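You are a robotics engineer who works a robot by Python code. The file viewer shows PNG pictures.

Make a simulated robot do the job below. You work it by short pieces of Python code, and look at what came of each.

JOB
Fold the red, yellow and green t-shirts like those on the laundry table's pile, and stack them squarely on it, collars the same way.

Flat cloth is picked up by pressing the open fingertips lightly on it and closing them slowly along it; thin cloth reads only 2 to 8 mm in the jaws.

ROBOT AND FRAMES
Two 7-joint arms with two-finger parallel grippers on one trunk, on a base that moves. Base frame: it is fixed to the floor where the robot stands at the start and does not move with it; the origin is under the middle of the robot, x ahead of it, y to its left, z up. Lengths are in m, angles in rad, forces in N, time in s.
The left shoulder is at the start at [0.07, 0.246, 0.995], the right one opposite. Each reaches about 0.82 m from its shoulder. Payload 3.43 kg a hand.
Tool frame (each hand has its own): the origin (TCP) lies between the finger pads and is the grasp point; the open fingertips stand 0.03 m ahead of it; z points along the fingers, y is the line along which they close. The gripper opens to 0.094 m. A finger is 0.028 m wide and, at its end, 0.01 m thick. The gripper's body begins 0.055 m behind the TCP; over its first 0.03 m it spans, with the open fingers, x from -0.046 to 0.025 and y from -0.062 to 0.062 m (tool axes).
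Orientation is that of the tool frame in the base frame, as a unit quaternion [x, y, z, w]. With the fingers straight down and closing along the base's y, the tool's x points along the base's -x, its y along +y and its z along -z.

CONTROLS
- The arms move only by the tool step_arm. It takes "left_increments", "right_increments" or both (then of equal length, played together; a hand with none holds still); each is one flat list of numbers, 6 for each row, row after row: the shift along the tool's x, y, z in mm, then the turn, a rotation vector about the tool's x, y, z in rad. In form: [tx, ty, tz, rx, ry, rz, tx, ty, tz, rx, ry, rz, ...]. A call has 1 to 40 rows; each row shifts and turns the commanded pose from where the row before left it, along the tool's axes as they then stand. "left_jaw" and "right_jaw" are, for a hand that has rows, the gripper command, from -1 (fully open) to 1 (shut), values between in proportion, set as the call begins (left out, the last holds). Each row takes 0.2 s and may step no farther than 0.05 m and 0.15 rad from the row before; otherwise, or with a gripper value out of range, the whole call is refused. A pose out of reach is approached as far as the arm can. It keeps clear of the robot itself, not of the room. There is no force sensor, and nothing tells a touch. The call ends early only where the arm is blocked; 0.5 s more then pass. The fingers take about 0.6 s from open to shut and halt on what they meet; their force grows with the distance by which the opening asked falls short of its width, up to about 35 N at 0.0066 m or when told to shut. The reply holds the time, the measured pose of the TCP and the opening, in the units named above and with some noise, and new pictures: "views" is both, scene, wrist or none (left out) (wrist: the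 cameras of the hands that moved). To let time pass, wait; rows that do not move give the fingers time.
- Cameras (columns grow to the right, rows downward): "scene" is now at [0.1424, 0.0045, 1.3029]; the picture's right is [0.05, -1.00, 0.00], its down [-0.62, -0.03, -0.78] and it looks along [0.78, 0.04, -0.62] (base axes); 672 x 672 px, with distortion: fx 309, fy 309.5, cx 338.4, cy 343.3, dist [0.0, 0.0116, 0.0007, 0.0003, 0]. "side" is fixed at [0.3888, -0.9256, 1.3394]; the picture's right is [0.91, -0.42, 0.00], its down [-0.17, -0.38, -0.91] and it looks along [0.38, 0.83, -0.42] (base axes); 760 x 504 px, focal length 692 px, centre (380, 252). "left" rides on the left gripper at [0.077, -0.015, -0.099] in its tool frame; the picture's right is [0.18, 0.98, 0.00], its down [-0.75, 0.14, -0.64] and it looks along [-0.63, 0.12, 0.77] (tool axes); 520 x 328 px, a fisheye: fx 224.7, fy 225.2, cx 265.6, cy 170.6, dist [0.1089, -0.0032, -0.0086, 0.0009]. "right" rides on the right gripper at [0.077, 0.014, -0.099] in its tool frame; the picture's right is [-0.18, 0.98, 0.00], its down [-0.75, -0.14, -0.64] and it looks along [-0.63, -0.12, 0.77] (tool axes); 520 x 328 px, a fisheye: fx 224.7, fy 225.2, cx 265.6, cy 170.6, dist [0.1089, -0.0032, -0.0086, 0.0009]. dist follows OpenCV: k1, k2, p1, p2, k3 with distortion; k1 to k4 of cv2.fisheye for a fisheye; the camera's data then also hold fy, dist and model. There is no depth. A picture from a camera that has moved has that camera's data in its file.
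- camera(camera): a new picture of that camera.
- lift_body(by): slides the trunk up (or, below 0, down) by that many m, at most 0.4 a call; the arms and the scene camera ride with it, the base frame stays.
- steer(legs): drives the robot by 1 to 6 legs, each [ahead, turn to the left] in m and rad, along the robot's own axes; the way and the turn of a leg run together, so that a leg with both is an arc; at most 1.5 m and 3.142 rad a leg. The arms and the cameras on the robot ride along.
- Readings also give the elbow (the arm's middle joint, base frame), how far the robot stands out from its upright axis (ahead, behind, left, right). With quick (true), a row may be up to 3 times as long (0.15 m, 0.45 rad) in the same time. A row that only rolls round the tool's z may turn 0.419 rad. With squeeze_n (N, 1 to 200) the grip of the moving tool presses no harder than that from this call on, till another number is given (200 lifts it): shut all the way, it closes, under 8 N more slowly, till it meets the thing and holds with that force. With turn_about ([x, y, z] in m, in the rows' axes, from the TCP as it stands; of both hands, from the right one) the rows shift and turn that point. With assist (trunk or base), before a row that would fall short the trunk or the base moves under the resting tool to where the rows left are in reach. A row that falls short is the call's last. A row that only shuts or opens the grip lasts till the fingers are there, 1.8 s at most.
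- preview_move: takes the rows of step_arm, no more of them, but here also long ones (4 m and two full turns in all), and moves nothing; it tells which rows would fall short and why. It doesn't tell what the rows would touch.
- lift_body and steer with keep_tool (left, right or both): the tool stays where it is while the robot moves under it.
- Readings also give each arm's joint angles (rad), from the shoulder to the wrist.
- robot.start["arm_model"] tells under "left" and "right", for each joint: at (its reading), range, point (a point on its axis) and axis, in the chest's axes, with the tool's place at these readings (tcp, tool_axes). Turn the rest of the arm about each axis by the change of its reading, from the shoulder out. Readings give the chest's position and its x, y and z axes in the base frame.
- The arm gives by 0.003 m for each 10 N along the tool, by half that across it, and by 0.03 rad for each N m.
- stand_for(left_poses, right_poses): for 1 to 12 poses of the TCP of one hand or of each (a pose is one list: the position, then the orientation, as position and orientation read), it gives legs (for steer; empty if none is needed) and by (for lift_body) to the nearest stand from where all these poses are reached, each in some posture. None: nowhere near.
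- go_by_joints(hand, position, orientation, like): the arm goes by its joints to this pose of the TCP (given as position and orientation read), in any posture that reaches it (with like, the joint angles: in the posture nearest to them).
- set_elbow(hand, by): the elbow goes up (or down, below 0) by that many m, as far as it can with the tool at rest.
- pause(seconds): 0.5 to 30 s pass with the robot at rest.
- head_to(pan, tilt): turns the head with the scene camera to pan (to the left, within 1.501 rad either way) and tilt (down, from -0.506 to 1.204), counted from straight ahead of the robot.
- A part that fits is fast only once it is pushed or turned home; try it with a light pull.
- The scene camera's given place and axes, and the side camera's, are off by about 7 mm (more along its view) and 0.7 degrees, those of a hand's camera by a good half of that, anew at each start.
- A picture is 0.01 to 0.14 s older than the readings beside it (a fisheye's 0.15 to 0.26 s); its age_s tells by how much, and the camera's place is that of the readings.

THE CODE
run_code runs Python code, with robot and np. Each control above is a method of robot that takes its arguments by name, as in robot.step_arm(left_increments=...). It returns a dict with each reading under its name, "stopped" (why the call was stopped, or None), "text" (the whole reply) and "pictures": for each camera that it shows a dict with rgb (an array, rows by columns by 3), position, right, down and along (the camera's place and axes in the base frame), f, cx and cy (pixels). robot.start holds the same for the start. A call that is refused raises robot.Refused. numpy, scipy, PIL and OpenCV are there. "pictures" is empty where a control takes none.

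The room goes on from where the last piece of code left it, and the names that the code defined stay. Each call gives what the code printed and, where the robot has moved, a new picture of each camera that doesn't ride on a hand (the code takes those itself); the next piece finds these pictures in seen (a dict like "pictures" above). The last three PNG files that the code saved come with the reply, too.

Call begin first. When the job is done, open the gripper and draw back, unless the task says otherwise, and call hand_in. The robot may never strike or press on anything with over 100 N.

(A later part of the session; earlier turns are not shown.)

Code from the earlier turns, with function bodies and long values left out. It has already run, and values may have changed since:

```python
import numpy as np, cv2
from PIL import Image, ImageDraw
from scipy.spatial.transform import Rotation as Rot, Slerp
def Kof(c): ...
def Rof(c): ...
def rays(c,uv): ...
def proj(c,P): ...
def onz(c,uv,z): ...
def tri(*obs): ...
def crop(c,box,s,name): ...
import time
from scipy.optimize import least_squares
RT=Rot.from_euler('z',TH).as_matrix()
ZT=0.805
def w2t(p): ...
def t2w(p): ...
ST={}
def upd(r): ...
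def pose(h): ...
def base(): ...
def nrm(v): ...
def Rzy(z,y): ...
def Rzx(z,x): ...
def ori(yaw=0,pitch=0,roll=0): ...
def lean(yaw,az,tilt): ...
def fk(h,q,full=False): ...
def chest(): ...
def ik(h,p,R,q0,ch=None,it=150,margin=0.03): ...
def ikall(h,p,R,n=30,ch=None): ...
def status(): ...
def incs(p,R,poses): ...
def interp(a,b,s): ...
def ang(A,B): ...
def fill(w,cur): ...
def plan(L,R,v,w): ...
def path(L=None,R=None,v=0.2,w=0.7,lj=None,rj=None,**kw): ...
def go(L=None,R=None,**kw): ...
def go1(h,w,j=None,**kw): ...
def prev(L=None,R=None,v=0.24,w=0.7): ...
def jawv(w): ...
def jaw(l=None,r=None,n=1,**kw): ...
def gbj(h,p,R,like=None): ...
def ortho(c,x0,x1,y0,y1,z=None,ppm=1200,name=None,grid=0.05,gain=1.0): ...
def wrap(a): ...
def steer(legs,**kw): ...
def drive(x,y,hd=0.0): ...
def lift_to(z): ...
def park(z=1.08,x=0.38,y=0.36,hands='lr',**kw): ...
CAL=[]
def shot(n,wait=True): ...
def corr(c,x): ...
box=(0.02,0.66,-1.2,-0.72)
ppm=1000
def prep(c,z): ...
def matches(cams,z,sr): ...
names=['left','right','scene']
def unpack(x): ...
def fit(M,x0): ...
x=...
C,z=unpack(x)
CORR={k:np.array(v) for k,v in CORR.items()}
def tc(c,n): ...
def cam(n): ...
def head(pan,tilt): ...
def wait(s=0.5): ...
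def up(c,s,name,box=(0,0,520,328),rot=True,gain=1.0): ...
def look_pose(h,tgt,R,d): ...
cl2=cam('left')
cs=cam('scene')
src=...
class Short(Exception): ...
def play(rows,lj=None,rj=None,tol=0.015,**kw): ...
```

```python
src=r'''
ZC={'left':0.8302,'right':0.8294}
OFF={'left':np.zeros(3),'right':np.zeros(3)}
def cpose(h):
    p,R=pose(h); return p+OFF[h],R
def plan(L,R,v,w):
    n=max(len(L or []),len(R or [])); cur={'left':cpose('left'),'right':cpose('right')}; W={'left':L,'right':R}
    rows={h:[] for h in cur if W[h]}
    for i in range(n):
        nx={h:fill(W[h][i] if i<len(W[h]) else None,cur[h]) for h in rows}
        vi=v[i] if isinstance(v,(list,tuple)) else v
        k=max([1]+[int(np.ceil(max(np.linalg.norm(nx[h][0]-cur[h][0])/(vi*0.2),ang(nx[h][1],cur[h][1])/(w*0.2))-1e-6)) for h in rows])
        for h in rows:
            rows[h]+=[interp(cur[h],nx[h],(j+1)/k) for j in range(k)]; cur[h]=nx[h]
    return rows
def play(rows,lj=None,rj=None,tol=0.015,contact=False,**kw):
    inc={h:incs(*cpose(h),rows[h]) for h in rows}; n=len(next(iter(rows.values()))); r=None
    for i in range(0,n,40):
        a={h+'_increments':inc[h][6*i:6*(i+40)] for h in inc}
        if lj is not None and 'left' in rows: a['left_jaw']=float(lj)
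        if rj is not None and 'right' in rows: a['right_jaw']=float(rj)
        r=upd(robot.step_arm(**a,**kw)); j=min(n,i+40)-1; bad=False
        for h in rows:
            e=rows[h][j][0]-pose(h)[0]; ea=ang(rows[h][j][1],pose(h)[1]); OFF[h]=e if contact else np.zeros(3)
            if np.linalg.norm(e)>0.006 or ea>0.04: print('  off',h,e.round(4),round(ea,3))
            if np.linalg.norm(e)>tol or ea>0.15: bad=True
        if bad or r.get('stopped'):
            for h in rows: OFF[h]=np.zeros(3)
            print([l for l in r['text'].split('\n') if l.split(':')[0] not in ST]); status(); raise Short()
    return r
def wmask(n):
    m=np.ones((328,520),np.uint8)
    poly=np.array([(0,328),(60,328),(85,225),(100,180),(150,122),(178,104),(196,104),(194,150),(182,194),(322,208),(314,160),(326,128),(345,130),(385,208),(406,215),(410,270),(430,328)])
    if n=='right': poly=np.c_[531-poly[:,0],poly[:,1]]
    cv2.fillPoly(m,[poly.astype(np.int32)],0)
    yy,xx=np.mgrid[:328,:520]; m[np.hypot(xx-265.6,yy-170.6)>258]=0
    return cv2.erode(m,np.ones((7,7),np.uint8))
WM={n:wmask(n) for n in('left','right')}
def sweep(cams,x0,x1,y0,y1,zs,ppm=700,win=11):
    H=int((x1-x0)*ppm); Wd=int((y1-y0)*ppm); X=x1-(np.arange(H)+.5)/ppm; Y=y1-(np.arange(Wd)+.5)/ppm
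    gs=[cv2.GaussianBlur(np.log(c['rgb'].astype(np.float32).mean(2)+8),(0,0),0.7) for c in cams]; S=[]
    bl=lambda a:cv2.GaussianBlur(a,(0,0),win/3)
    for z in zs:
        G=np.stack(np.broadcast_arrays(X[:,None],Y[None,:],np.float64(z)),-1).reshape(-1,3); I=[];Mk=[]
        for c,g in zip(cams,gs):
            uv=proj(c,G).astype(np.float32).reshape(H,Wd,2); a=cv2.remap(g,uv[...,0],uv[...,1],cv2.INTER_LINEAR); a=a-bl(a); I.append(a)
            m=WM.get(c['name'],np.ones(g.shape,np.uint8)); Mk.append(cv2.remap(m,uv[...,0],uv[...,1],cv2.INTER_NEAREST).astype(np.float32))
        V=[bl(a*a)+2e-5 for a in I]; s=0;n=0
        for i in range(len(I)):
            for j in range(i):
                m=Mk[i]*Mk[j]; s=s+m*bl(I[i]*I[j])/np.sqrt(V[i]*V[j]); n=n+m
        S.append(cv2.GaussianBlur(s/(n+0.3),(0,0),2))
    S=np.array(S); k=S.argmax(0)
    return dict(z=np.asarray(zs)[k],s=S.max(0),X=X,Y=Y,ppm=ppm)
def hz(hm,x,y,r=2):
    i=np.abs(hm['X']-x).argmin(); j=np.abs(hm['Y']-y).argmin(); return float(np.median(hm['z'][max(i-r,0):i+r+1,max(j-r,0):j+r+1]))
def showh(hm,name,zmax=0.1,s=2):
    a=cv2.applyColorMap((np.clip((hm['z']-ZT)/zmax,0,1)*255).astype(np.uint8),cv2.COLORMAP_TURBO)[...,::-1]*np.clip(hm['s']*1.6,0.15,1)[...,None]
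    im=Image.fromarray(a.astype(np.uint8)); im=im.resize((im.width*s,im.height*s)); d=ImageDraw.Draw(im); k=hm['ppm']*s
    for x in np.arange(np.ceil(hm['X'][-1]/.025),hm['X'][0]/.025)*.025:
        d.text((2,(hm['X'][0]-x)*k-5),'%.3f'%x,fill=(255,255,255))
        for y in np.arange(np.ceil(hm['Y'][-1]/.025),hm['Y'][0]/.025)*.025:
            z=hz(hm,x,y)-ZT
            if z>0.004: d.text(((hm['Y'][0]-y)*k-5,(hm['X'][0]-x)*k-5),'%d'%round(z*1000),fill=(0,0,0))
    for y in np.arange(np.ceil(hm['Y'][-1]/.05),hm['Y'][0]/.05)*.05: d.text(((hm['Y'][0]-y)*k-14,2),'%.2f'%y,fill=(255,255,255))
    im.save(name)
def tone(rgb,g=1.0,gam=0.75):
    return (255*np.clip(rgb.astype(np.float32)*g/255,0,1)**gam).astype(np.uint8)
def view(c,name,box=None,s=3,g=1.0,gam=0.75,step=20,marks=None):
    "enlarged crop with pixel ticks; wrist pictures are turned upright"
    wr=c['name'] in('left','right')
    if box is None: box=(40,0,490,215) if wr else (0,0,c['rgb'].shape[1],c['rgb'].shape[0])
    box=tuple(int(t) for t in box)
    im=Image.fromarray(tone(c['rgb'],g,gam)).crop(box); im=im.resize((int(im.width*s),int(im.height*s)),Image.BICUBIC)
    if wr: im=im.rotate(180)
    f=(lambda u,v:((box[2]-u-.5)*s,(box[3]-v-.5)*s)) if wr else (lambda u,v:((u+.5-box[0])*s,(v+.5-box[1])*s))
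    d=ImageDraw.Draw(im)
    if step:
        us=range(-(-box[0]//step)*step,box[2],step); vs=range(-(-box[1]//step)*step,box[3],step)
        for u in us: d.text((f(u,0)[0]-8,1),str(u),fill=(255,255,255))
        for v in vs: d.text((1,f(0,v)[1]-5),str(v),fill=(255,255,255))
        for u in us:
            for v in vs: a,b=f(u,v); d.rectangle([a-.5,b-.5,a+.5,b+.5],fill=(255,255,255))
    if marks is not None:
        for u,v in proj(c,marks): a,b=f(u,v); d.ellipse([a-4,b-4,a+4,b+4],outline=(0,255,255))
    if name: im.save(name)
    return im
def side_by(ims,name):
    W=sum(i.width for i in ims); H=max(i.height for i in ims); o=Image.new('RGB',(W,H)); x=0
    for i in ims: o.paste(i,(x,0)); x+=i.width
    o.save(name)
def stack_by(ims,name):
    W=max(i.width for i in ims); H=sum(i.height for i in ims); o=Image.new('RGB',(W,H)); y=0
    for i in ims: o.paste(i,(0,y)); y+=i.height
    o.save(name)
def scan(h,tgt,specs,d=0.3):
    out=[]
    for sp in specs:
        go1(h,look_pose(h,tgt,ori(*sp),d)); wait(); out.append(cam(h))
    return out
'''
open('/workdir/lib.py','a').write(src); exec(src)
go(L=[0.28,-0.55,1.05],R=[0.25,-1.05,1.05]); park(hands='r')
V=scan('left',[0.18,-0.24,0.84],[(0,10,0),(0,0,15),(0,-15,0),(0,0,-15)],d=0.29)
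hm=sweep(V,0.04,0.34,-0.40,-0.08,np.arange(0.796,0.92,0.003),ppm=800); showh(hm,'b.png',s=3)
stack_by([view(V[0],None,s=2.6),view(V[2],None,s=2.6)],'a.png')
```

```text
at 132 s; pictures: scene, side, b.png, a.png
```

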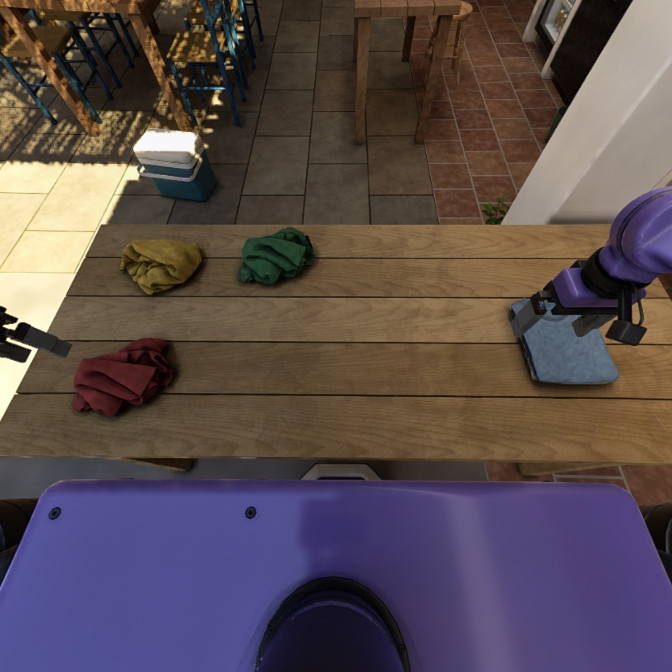

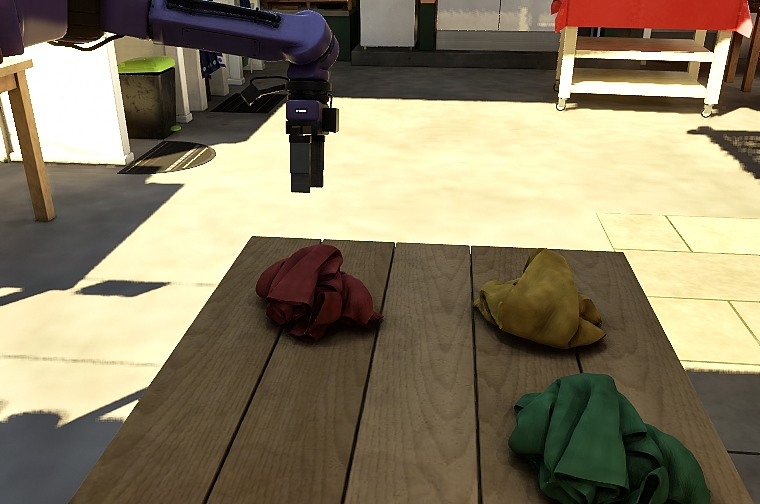

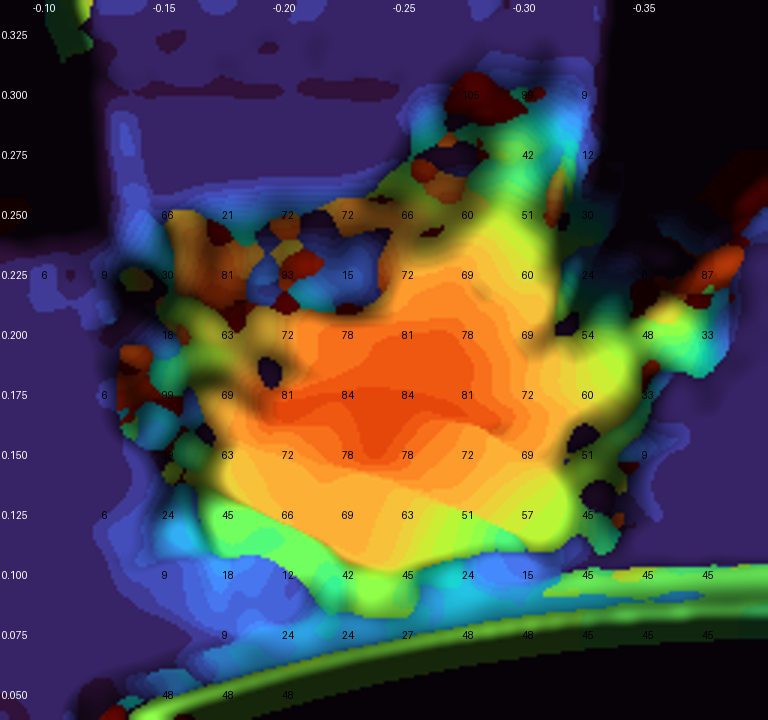

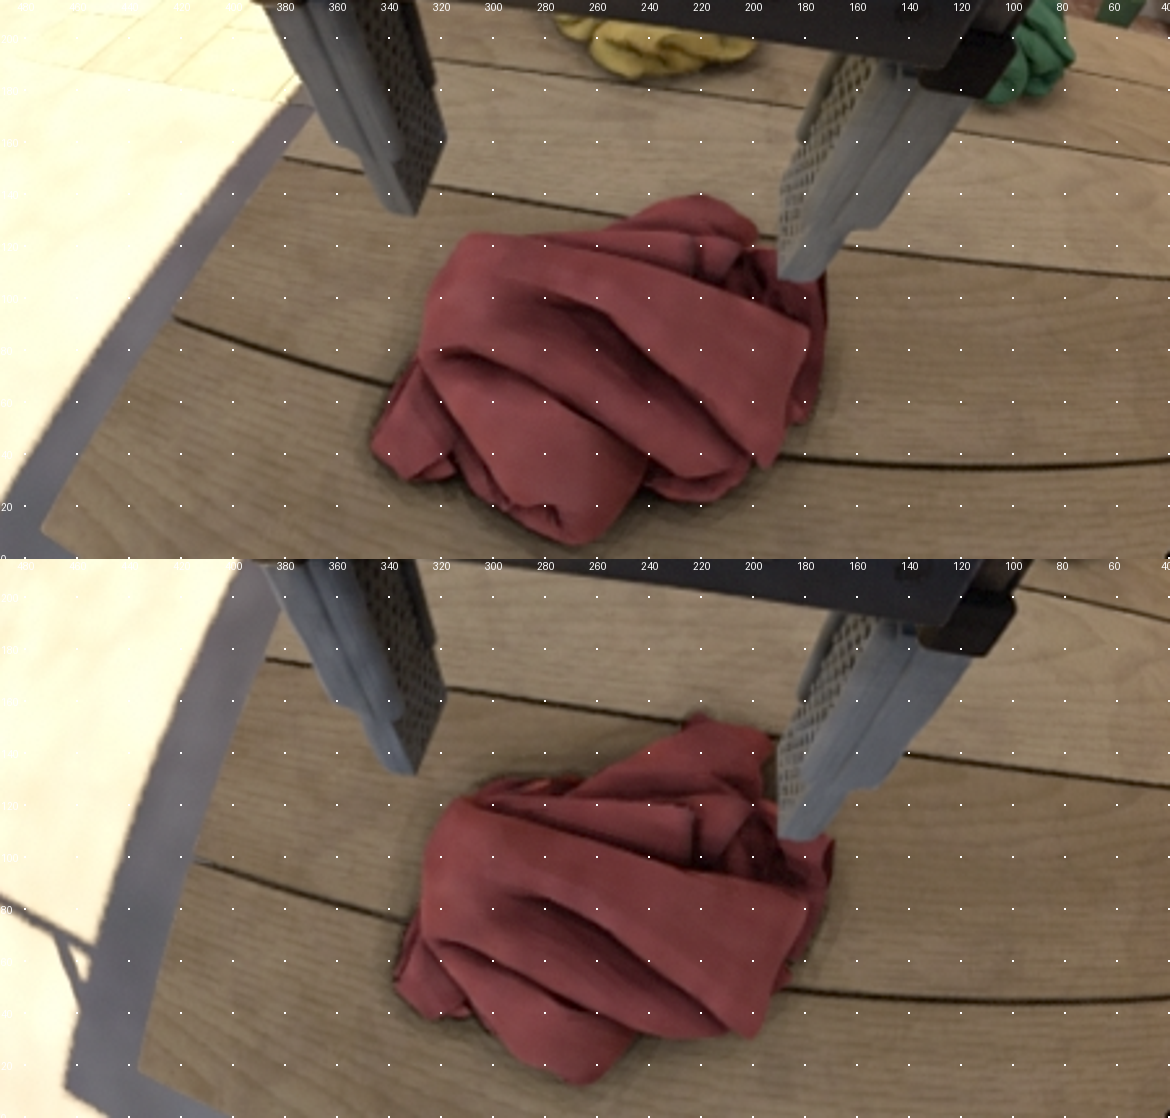

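```python
V2=scan('left',[0.17,-0.31,0.85],[(60,15,0),(90,25,0)],d=0.22)
stack_by([view(V2[0],None,s=2.6),view(V2[1],None,s=2.6)],'a.png'); status()
```

```text
L [ 0.1681 -0.3532  0.9482] z [-0.    0.42 -0.91] y [-1.  0.  0.] grip 0.0941 q [ 1.42  1.47  1.29  2.16 -1.57 -1.86  2.95] elb [-0.08 -0.25  1.24]
R [ 0.1852 -1.132   1.0824] z [-0.01 -0.   -1.  ] y [-0.01  1.   -0.  ] grip 0.0939 q [ 1.46  1.57  1.73  2.22 -0.89 -1.97  1.3 ] elb [-0.09 -1.31  1.26]
base [-0.2017 -0.779   0.017 ] chest z 1.2574 t 136.7
at 137 s; pictures: scene, side, a.png
```

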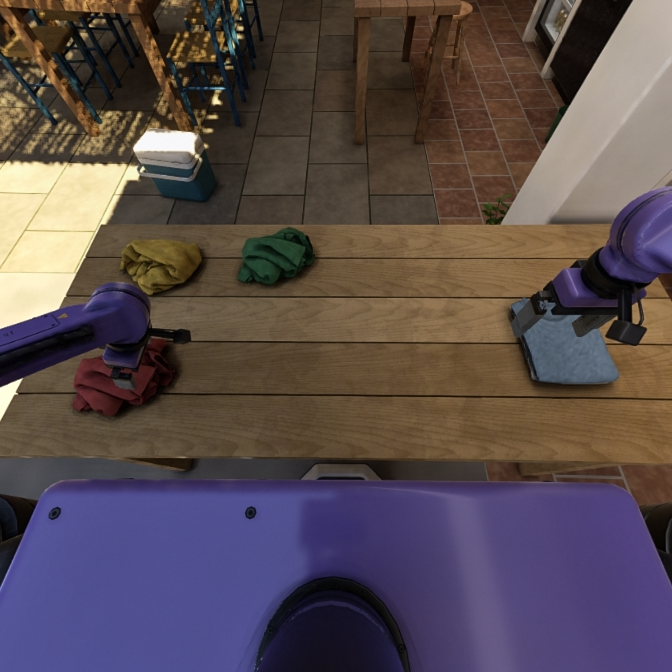

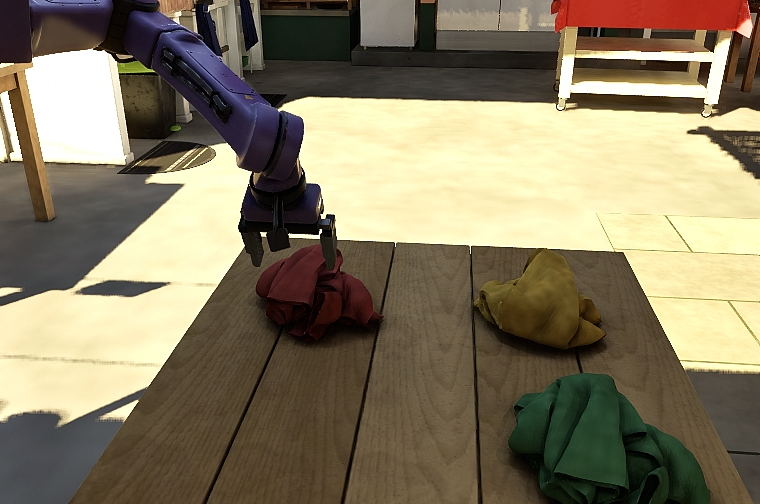

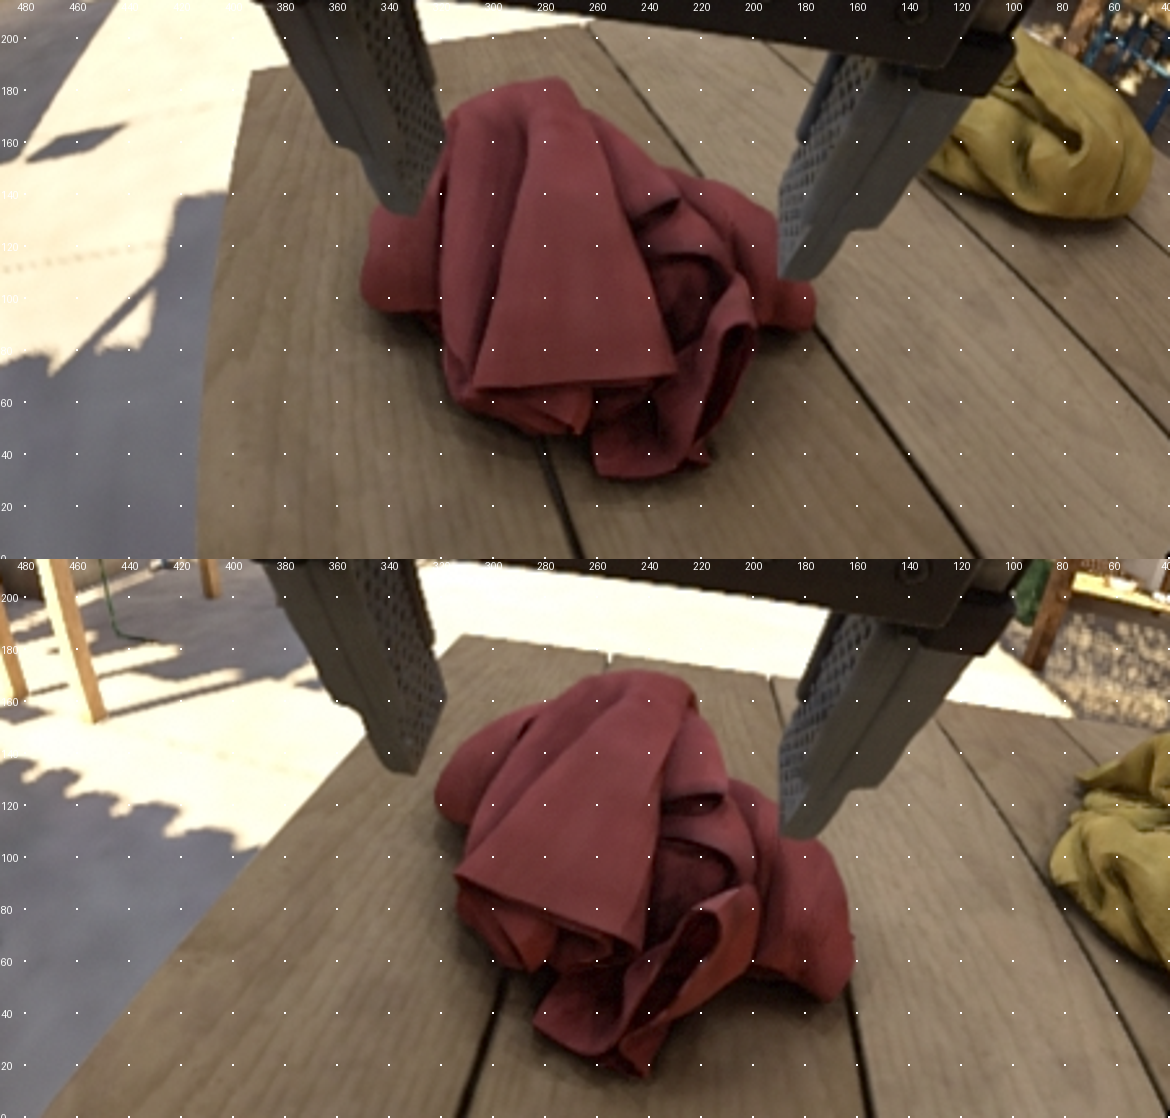

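```python
a=tri((V2[0],(306,66)),(V2[1],(314,93))); b_=tri((V2[0],(230,70)),(V2[1],(243,64))); print(a,b_)
m=(a[0]+b_[0])/2; e=b_[0]-a[0]; yaw=np.degrees(np.arctan2(e[1],e[0]))+90; print(m,yaw)
R=ori(yaw,0); f=np.array([np.cos(np.radians(yaw)),np.sin(np.radians(yaw)),0])
g=m+f*0.02
t0=time.time()
go(L=([g[0],g[1],0.95],R))
go(L=([g[0],g[1],m[2]+0.03-0.012],R),v=0.1)
c1=cam('left')
jaw(l=1,squeeze_n=200); print(ST['left_grip_width'],time.time()-t0)
c2=cam('left')
go(L=[g[0],g[1],1.0],v=0.15); print(ST['left_grip_width'],time.time()-t0)
c3=cam('left')
stack_by([view(c,None,s=1.8) for c in(c1,c2,c3)],'a.png'); status()
```

```text
(array([ 0.1175, -0.3232,  0.8502]), [0.000284221616918399, 0.0002842216169183798]) (array([ 0.1866, -0.3374,  0.8446]), [0.0007141159493788806, 0.0007141159493788108])
[ 0.1521 -0.3303  0.8474] 78.33707264664801
0.009 79.8675696849823
0.0092 154.7505075931549
L [ 0.1572 -0.3119  1.0015] z [-0.  0. -1.] y [-0.98  0.2   0.  ] grip 0.0092 q [ 1.52  1.76  1.42  2.07 -1.16 -1.66  2.17] elb [-0.16 -0.24  1.25]
R [ 0.1854 -1.132   1.0827] z [-0.01 -0.   -1.  ] y [-0.01  1.   -0.  ] grip 0.0939 q [ 1.46  1.57  1.73  2.22 -0.89 -1.97  1.3 ] elb [-0.1  -1.31  1.26]
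base [-0.2017 -0.779   0.017 ] chest z 1.2575 t 144.6
at 145 s; pictures: scene, side, a.png
```

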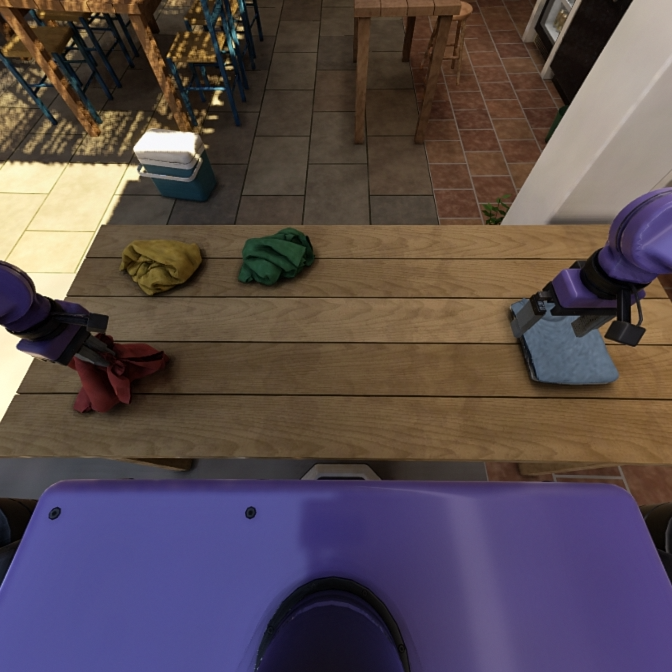

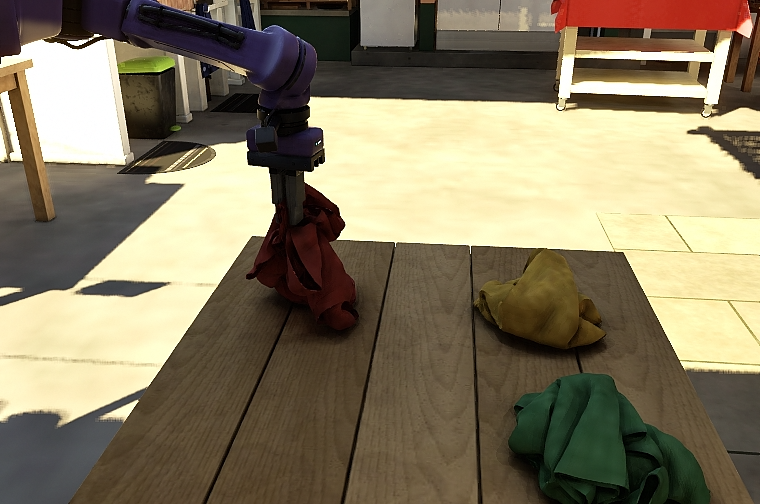

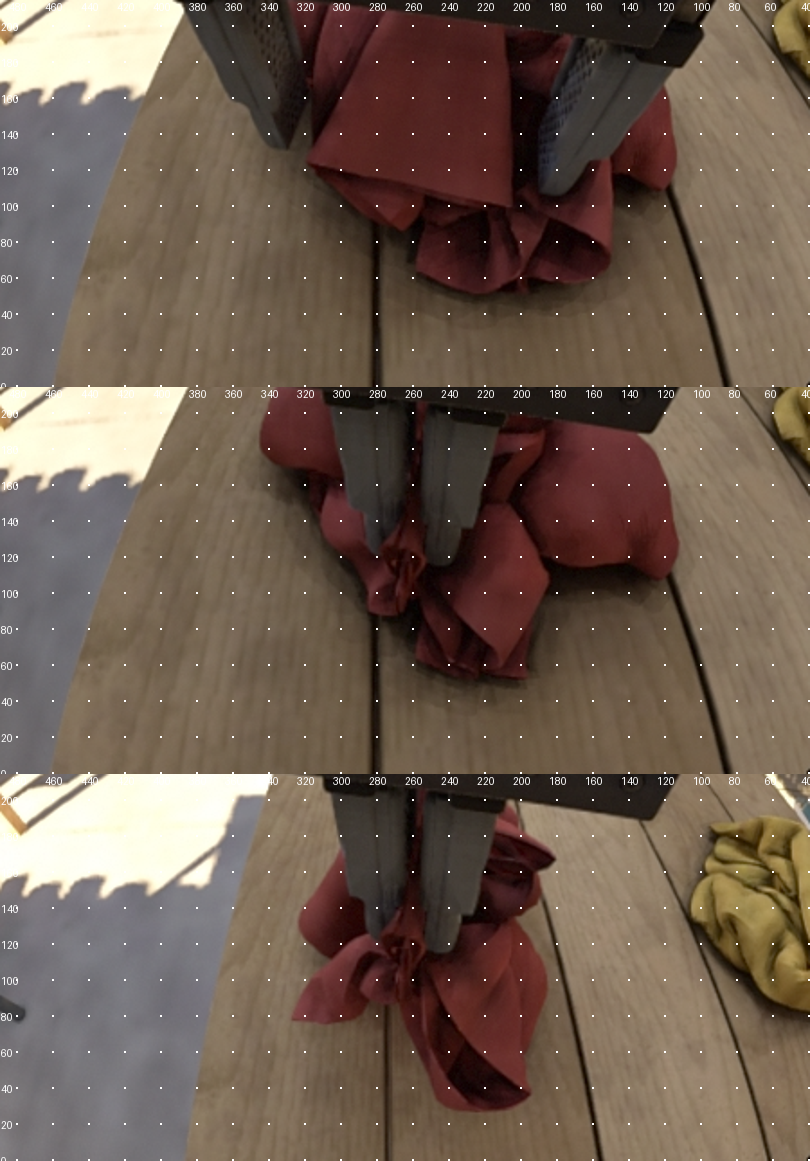

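```python
src=r'''
_T=[time.time(),ST['clock']]
def tick(s=''):
    print('[%s wall %.0f sim %.1f | %s]'%(s,time.time()-_T[0],ST['clock']-_T[1],time.strftime('%H:%M',time.gmtime()))); _T[:]=[time.time(),ST['clock']]
def t0_(): _T[:]=[time.time(),ST['clock']]
'''
open('/workdir/lib.py','a').write(src); exec(src)
t0_()
path(L=[([0.24,-0.45,1.22],ori(30,10)),([0.33,-0.72,1.30],ori(-30,35))],v=0.245,w=0.74); tick('lift')
cs=cam('scene'); tick('cam')
status()
```

```text
[lift wall 78 sim 3.9 | 02:21]
[cam wall 6 sim 0.0 | 02:21]
L [ 0.3298 -0.7188  1.2989] z [ 0.5  -0.29 -0.82] y [0.5  0.87 0.  ] grip 0.0087 q [ 1.59  0.54  2.13  1.78 -1.16 -2.01  1.29] elb [ 0.12 -0.4   1.27]
R [ 0.1854 -1.132   1.0823] z [-0.01 -0.   -1.  ] y [-0.01  1.   -0.  ] grip 0.0939 q [ 1.46  1.57  1.73  2.22 -0.88 -1.98  1.3 ] elb [-0.1  -1.31  1.26]
base [-0.2017 -0.779   0.017 ] chest z 1.2562 t 148.5
at 149 s; pictures: scene, side
```

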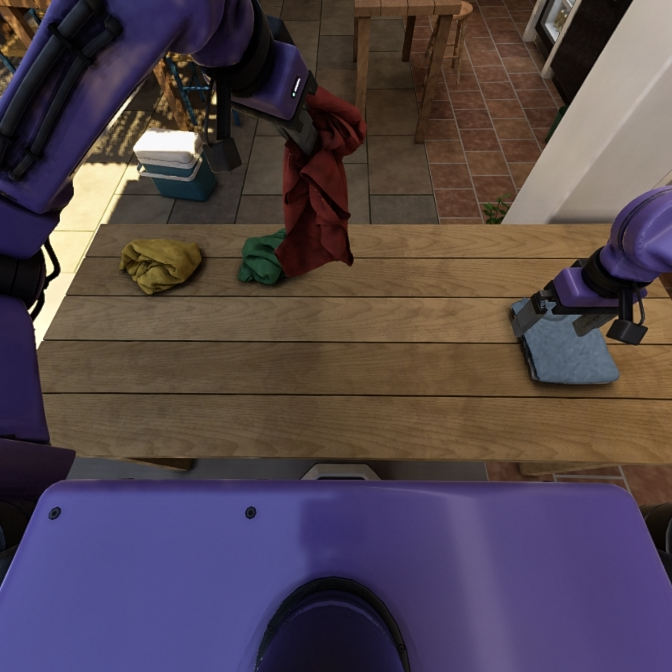

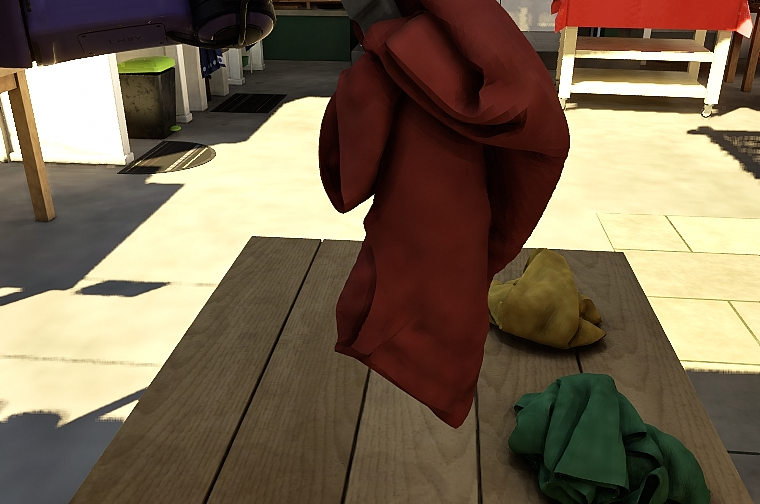

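```python
sd=tc(seen['side'],'side'); cs=tc(seen['scene'],'scene')
side_by([view(sd,None,(300,0,600,450),s=2.2,g=1.8),view(cs,None,(260,70,390,300),s=4.3,g=1.6)],'a.png')
# side camera calibration with table seams
ref=tc(CAL[-1] if False else robot.start['pictures']['side'],'side')
o1=ortho(ref,-0.05,0.8,-0.7,0.05,ppm=800,name='b.png',gain=1.6)
o2=ortho(cs,-0.05,0.8,-0.7,0.05,ppm=800,name='c.png',gain=1.2)
side_by([Image.open('b.png'),Image.open('c.png')],'b.png'); import os; os.remove('c.png')
```

```text
at 149 s; pictures: a.png, b.png
```

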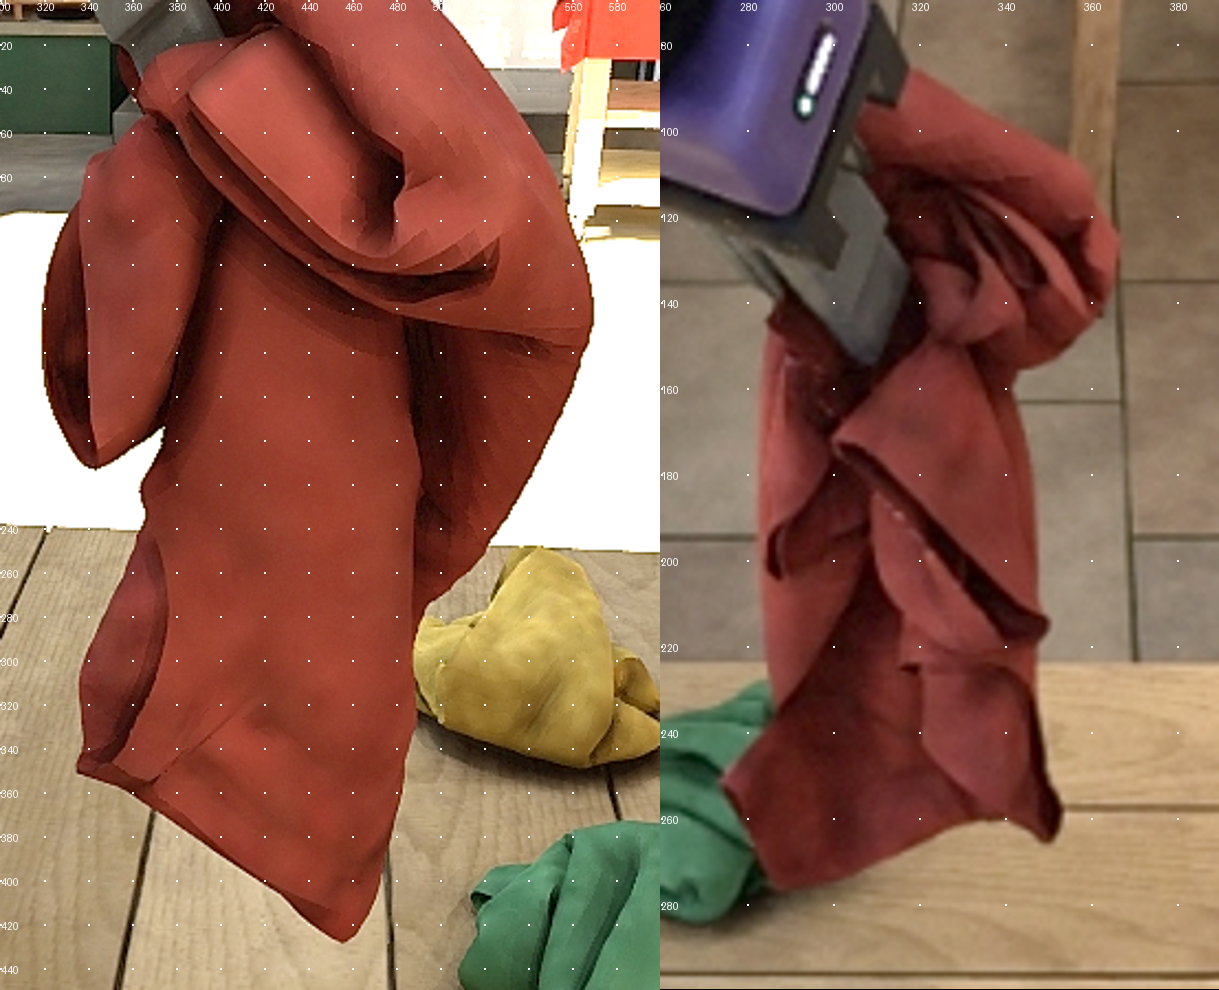

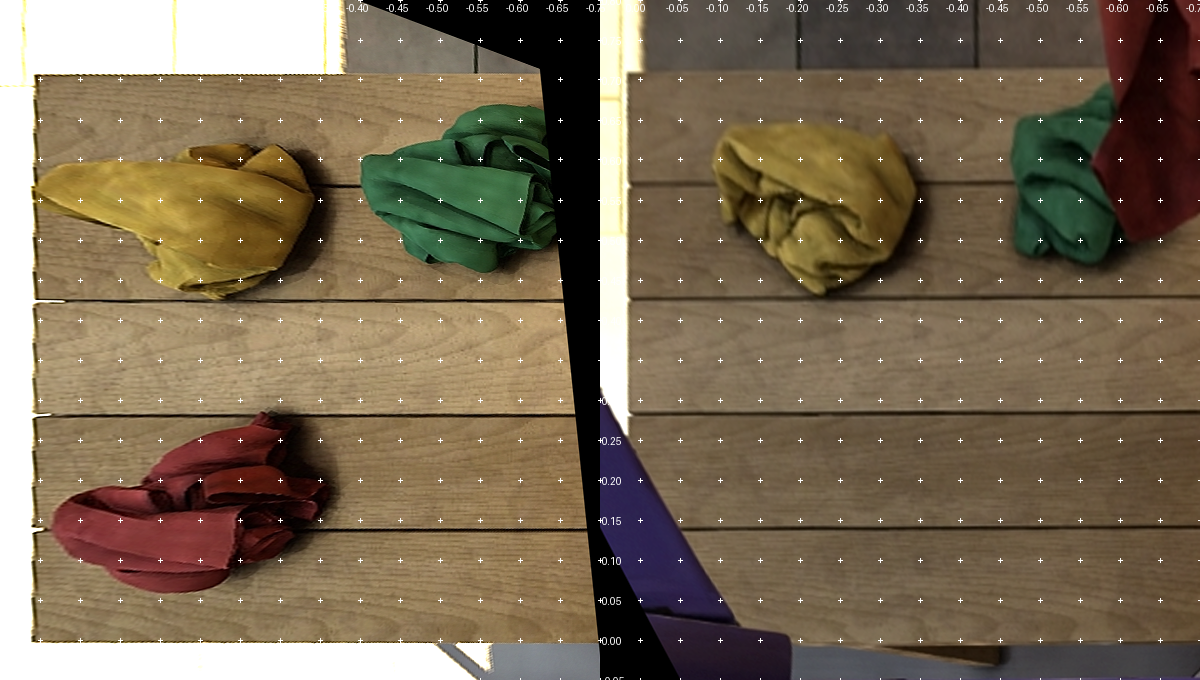

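```python
# side calibration against head and wrist views of the bare wood
box=(0.02,0.70,-0.62,-0.02); ppm=800
side0=tc(seen['side'],'side'); xs=np.zeros(6)
def prep(c,z):
    im=ortho(c,*box,z=z,ppm=ppm,grid=0).astype(np.float32)
    m=((im[...,0]>1.3*im[...,2])&(im[...,0]>45)&(im[...,0]<1.5*im[...,1])&(im[...,0]<2.3*im[...,2])&(im[...,0]>im[...,1]))
    m=cv2.morphologyEx(m.astype(np.uint8),cv2.MORPH_CLOSE,np.ones((9,9),np.uint8)); m=cv2.erode(m,np.ones((9,9),np.uint8))
    g=np.log(im.mean(2)+5); g=cv2.GaussianBlur(g,(0,0),1.5)-cv2.GaussianBlur(g,(0,0),7)
    return np.clip(g,-0.06,0.06),m
for it in range(2):
    sdc=corr(tc(robot.start['pictures']['side'],'side'),xs)
    M=matches([sdc,cs],ZT,12); Pw=onz(cs,M[:,4:6],ZT)
    def res(x):
        cc=corr(side0,x); return np.r_[((onz(cc,M[:,2:4],ZT)-Pw)[:,:2]/[0.001,0.003]).ravel(),x/np.array([.007,.007,.012,.012,.012,.012])]
    s=least_squares(res,xs,loss='soft_l1',x_scale=0.003); xs=s.x; print(len(M),xs,np.median(np.abs(s.fun[:-6])))
CORR['side']=xs; open('/workdir/lib.py','a').write("CORR['side']=np.array(%s)\n"%[round(float(t),5) for t in xs])
sd=tc(seen['side'],'side')
for a,b_ in [((335,350),(351,265)),((458,428),(288,277)),((342,212),(349,216)),((568,140),(366,126))]:
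    print(tri((sd,a),(cs,b_)))
print(proj(sd,pose('left')[0]+0.03*pose('left')[1][:,2]),proj(cs,pose('left')[0]+0.03*pose('left')[1][:,2]))
```

```text
35 [ 0.0054 -0.0035 -0.0011 -0.0015 -0.0021 -0.003 ] 0.09560461488243115
35 [ 0.0046 -0.0031 -0.0001 -0.0012 -0.0014 -0.0038] 0.08422151383763454
(array([ 0.3057, -0.7953,  1.073 ]), [0.00014528314502117672, 0.0001452831450211983])
(array([ 0.4063, -0.6454,  0.8999]), [0.0084780128797235, 0.00847801287972355])
(array([ 0.3127, -0.7898,  1.1773]), [0.0012436664742867488, 0.0012436664742868436])
(array([ 0.4469, -0.8151,  1.2364]), [0.0006816779860662964, 0.0006816779860666882])
[[401.7712  43.9551]] [[304.2835 140.476 ]]
at 149 s; pictures: none, as the robot has not moved
```

```python
t0_()
Rr=ori(-85,25)
path(L=[([0.25,-0.53,1.23],Rr),([0.25,-0.72,1.02],Rr),([0.25,-0.96,0.88],Rr)],v=0.24,w=0.74); tick('lay')
jaw(l=-0.6); tick('open')
path(L=[([0.25,-0.90,1.03],Rr),([0.22,-0.50,1.10],ori(-40,0))],v=0.245,w=0.74); tick('away')
cs=cam('scene'); ortho(cs,0.0,0.6,-1.2,-0.45,z=ZT+0.01,ppm=1500,name='a.png',gain=1.4); tick()
```

```text
[lay wall 208 sim 7.6 | 02:26]
[open wall 26 sim 0.9 | 02:26]
[away wall 25 sim 3.3 | 02:27]
[ wall 4 sim 0.0 | 02:27]
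at 160 s; pictures: scene, side, a.png
```

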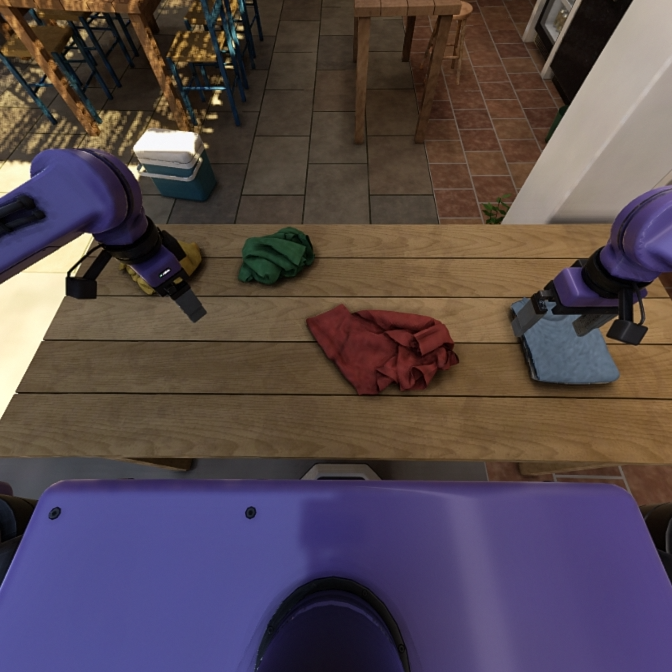

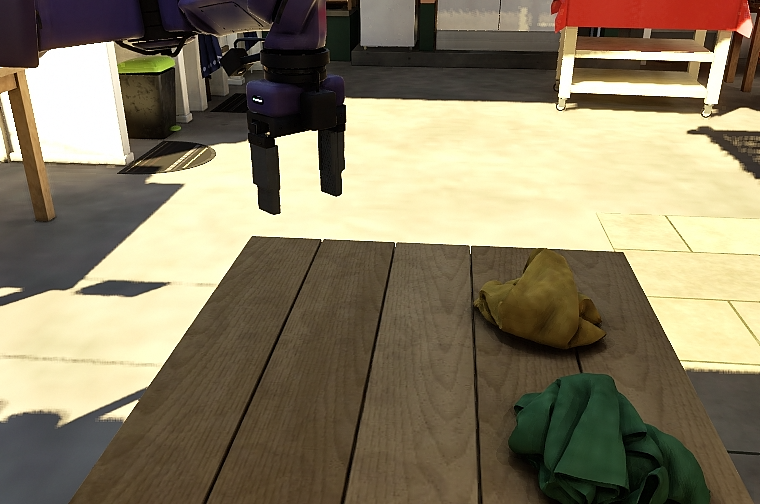

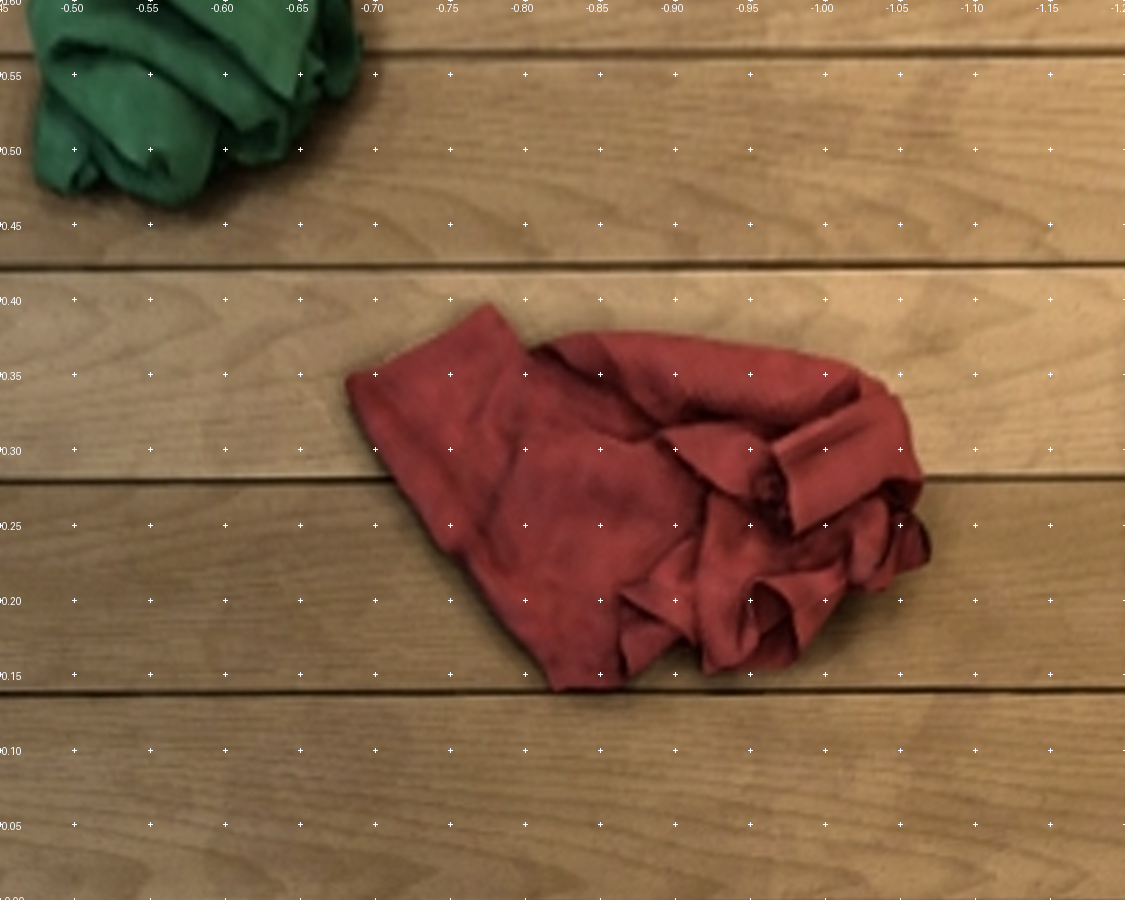

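```python
t0_()
V=scan('right',[0.21,-0.94,0.82],[(0,20,0),(0,-5,0),(60,15,0)],d=0.24); tick()
stack_by([view(c,None,(90,0,430,190),s=3,g=1.3) for c in V[:2]],'a.png'); view(V[2],'b.png',(90,0,430,190),s=3,g=1.3)
```

```text
[ wall 14 sim 7.1 | 02:27]
at 167 s; pictures: scene, side, a.png, b.png
```

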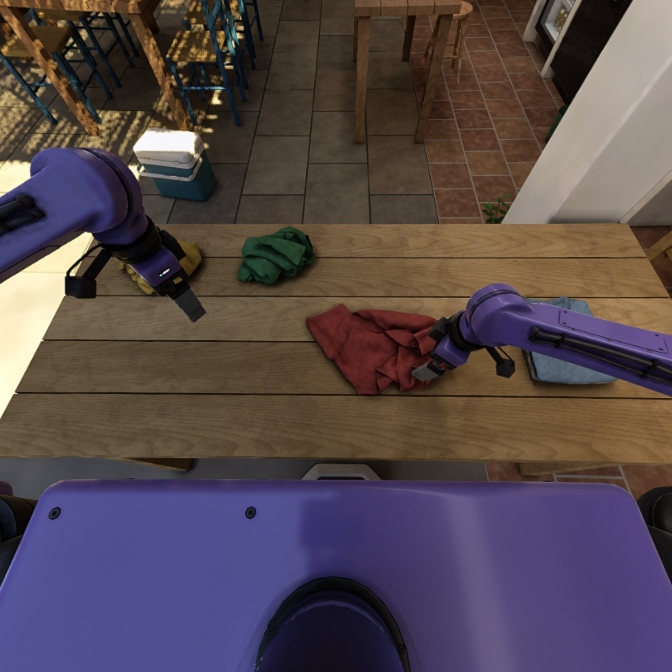

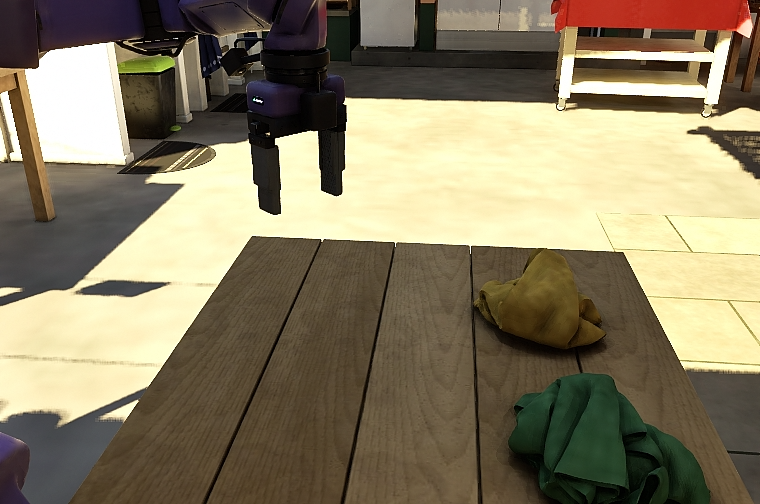

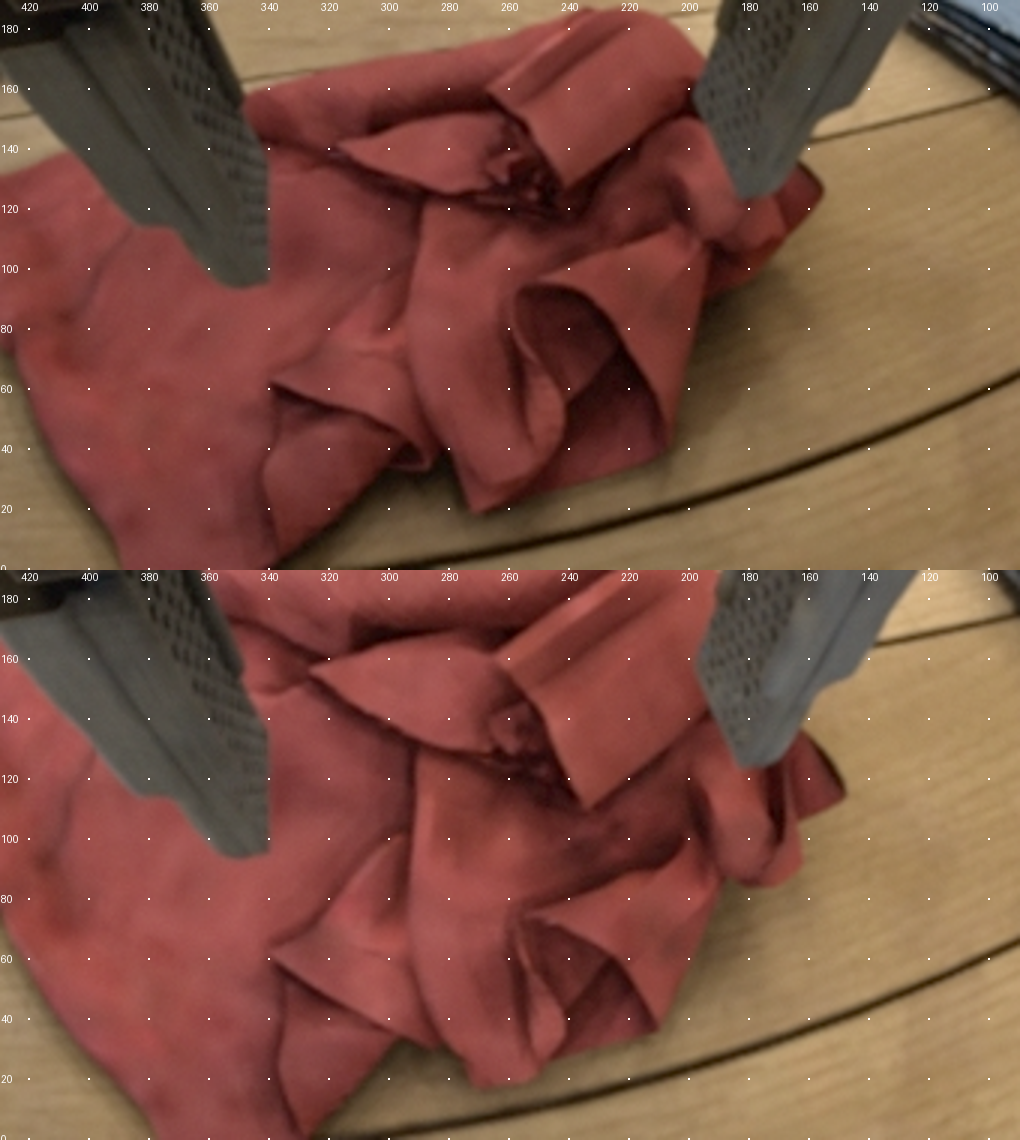

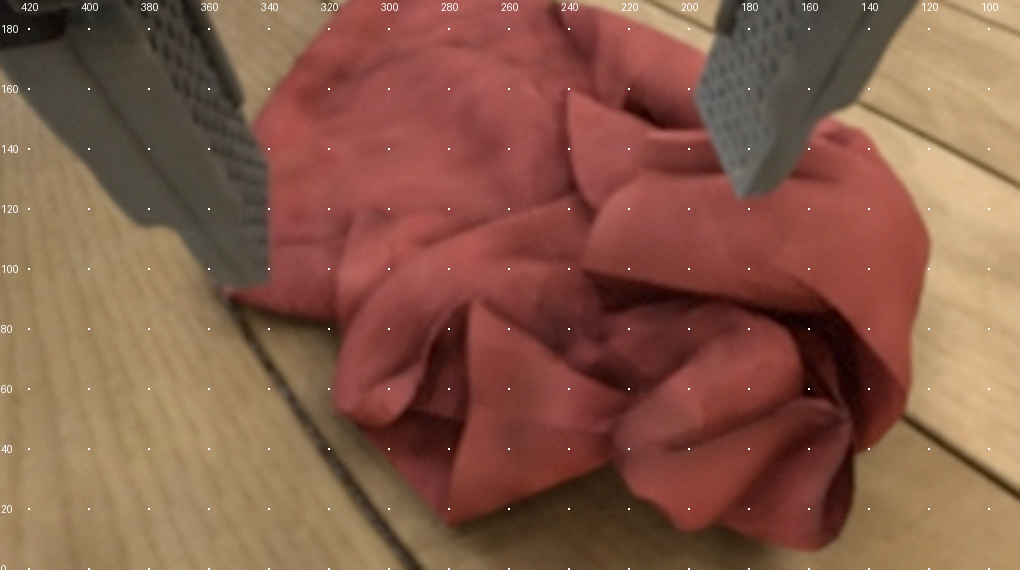

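```python
hm=sweep(V,0.11,0.33,-1.08,-0.83,np.arange(0.796,0.90,0.002),ppm=1000); showh(hm,'b.png',s=3,zmax=0.08)
for a,b_,c_ in [((270,19),(270,20),(316,53)),((207,37),(211,37),(280,15)),((248,96),(250,73),(272,89)),((197,113),(195,95),(222,55))]:
    print(tri((V[0],a),(V[1],b_),(V[2],c_)))
print(tri((V[0],(338,62)),(V[1],(338,60))),tri((V[0],(287,33)),(V[1],(284,31))))
```

```text
(array([ 0.1545, -0.9222,  0.8009]), [0.0007154094926207661, 0.0010880052871371797, 0.0016221614454410913])
(array([ 0.1569, -0.979 ,  0.8087]), [0.0019319319658192347, 0.0029853725621418374, 0.0017440015785008171])
(array([ 0.1936, -0.9488,  0.8546]), [0.0027893067182974307, 0.002470166682126675, 0.0004956583733993998])
(array([ 0.2007, -0.9981,  0.8554]), [0.0026857571614495243, 0.0019934359722666305, 0.001141300742127723])
(array([ 0.2022, -0.8636,  0.8152]), [5.4671319992249006e-05, 5.4671319992118156e-05]) (array([ 0.1681, -0.9103,  0.8076]), [0.0010333338163547355, 0.0010333338163546907])
at 167 s; pictures: b.png
```

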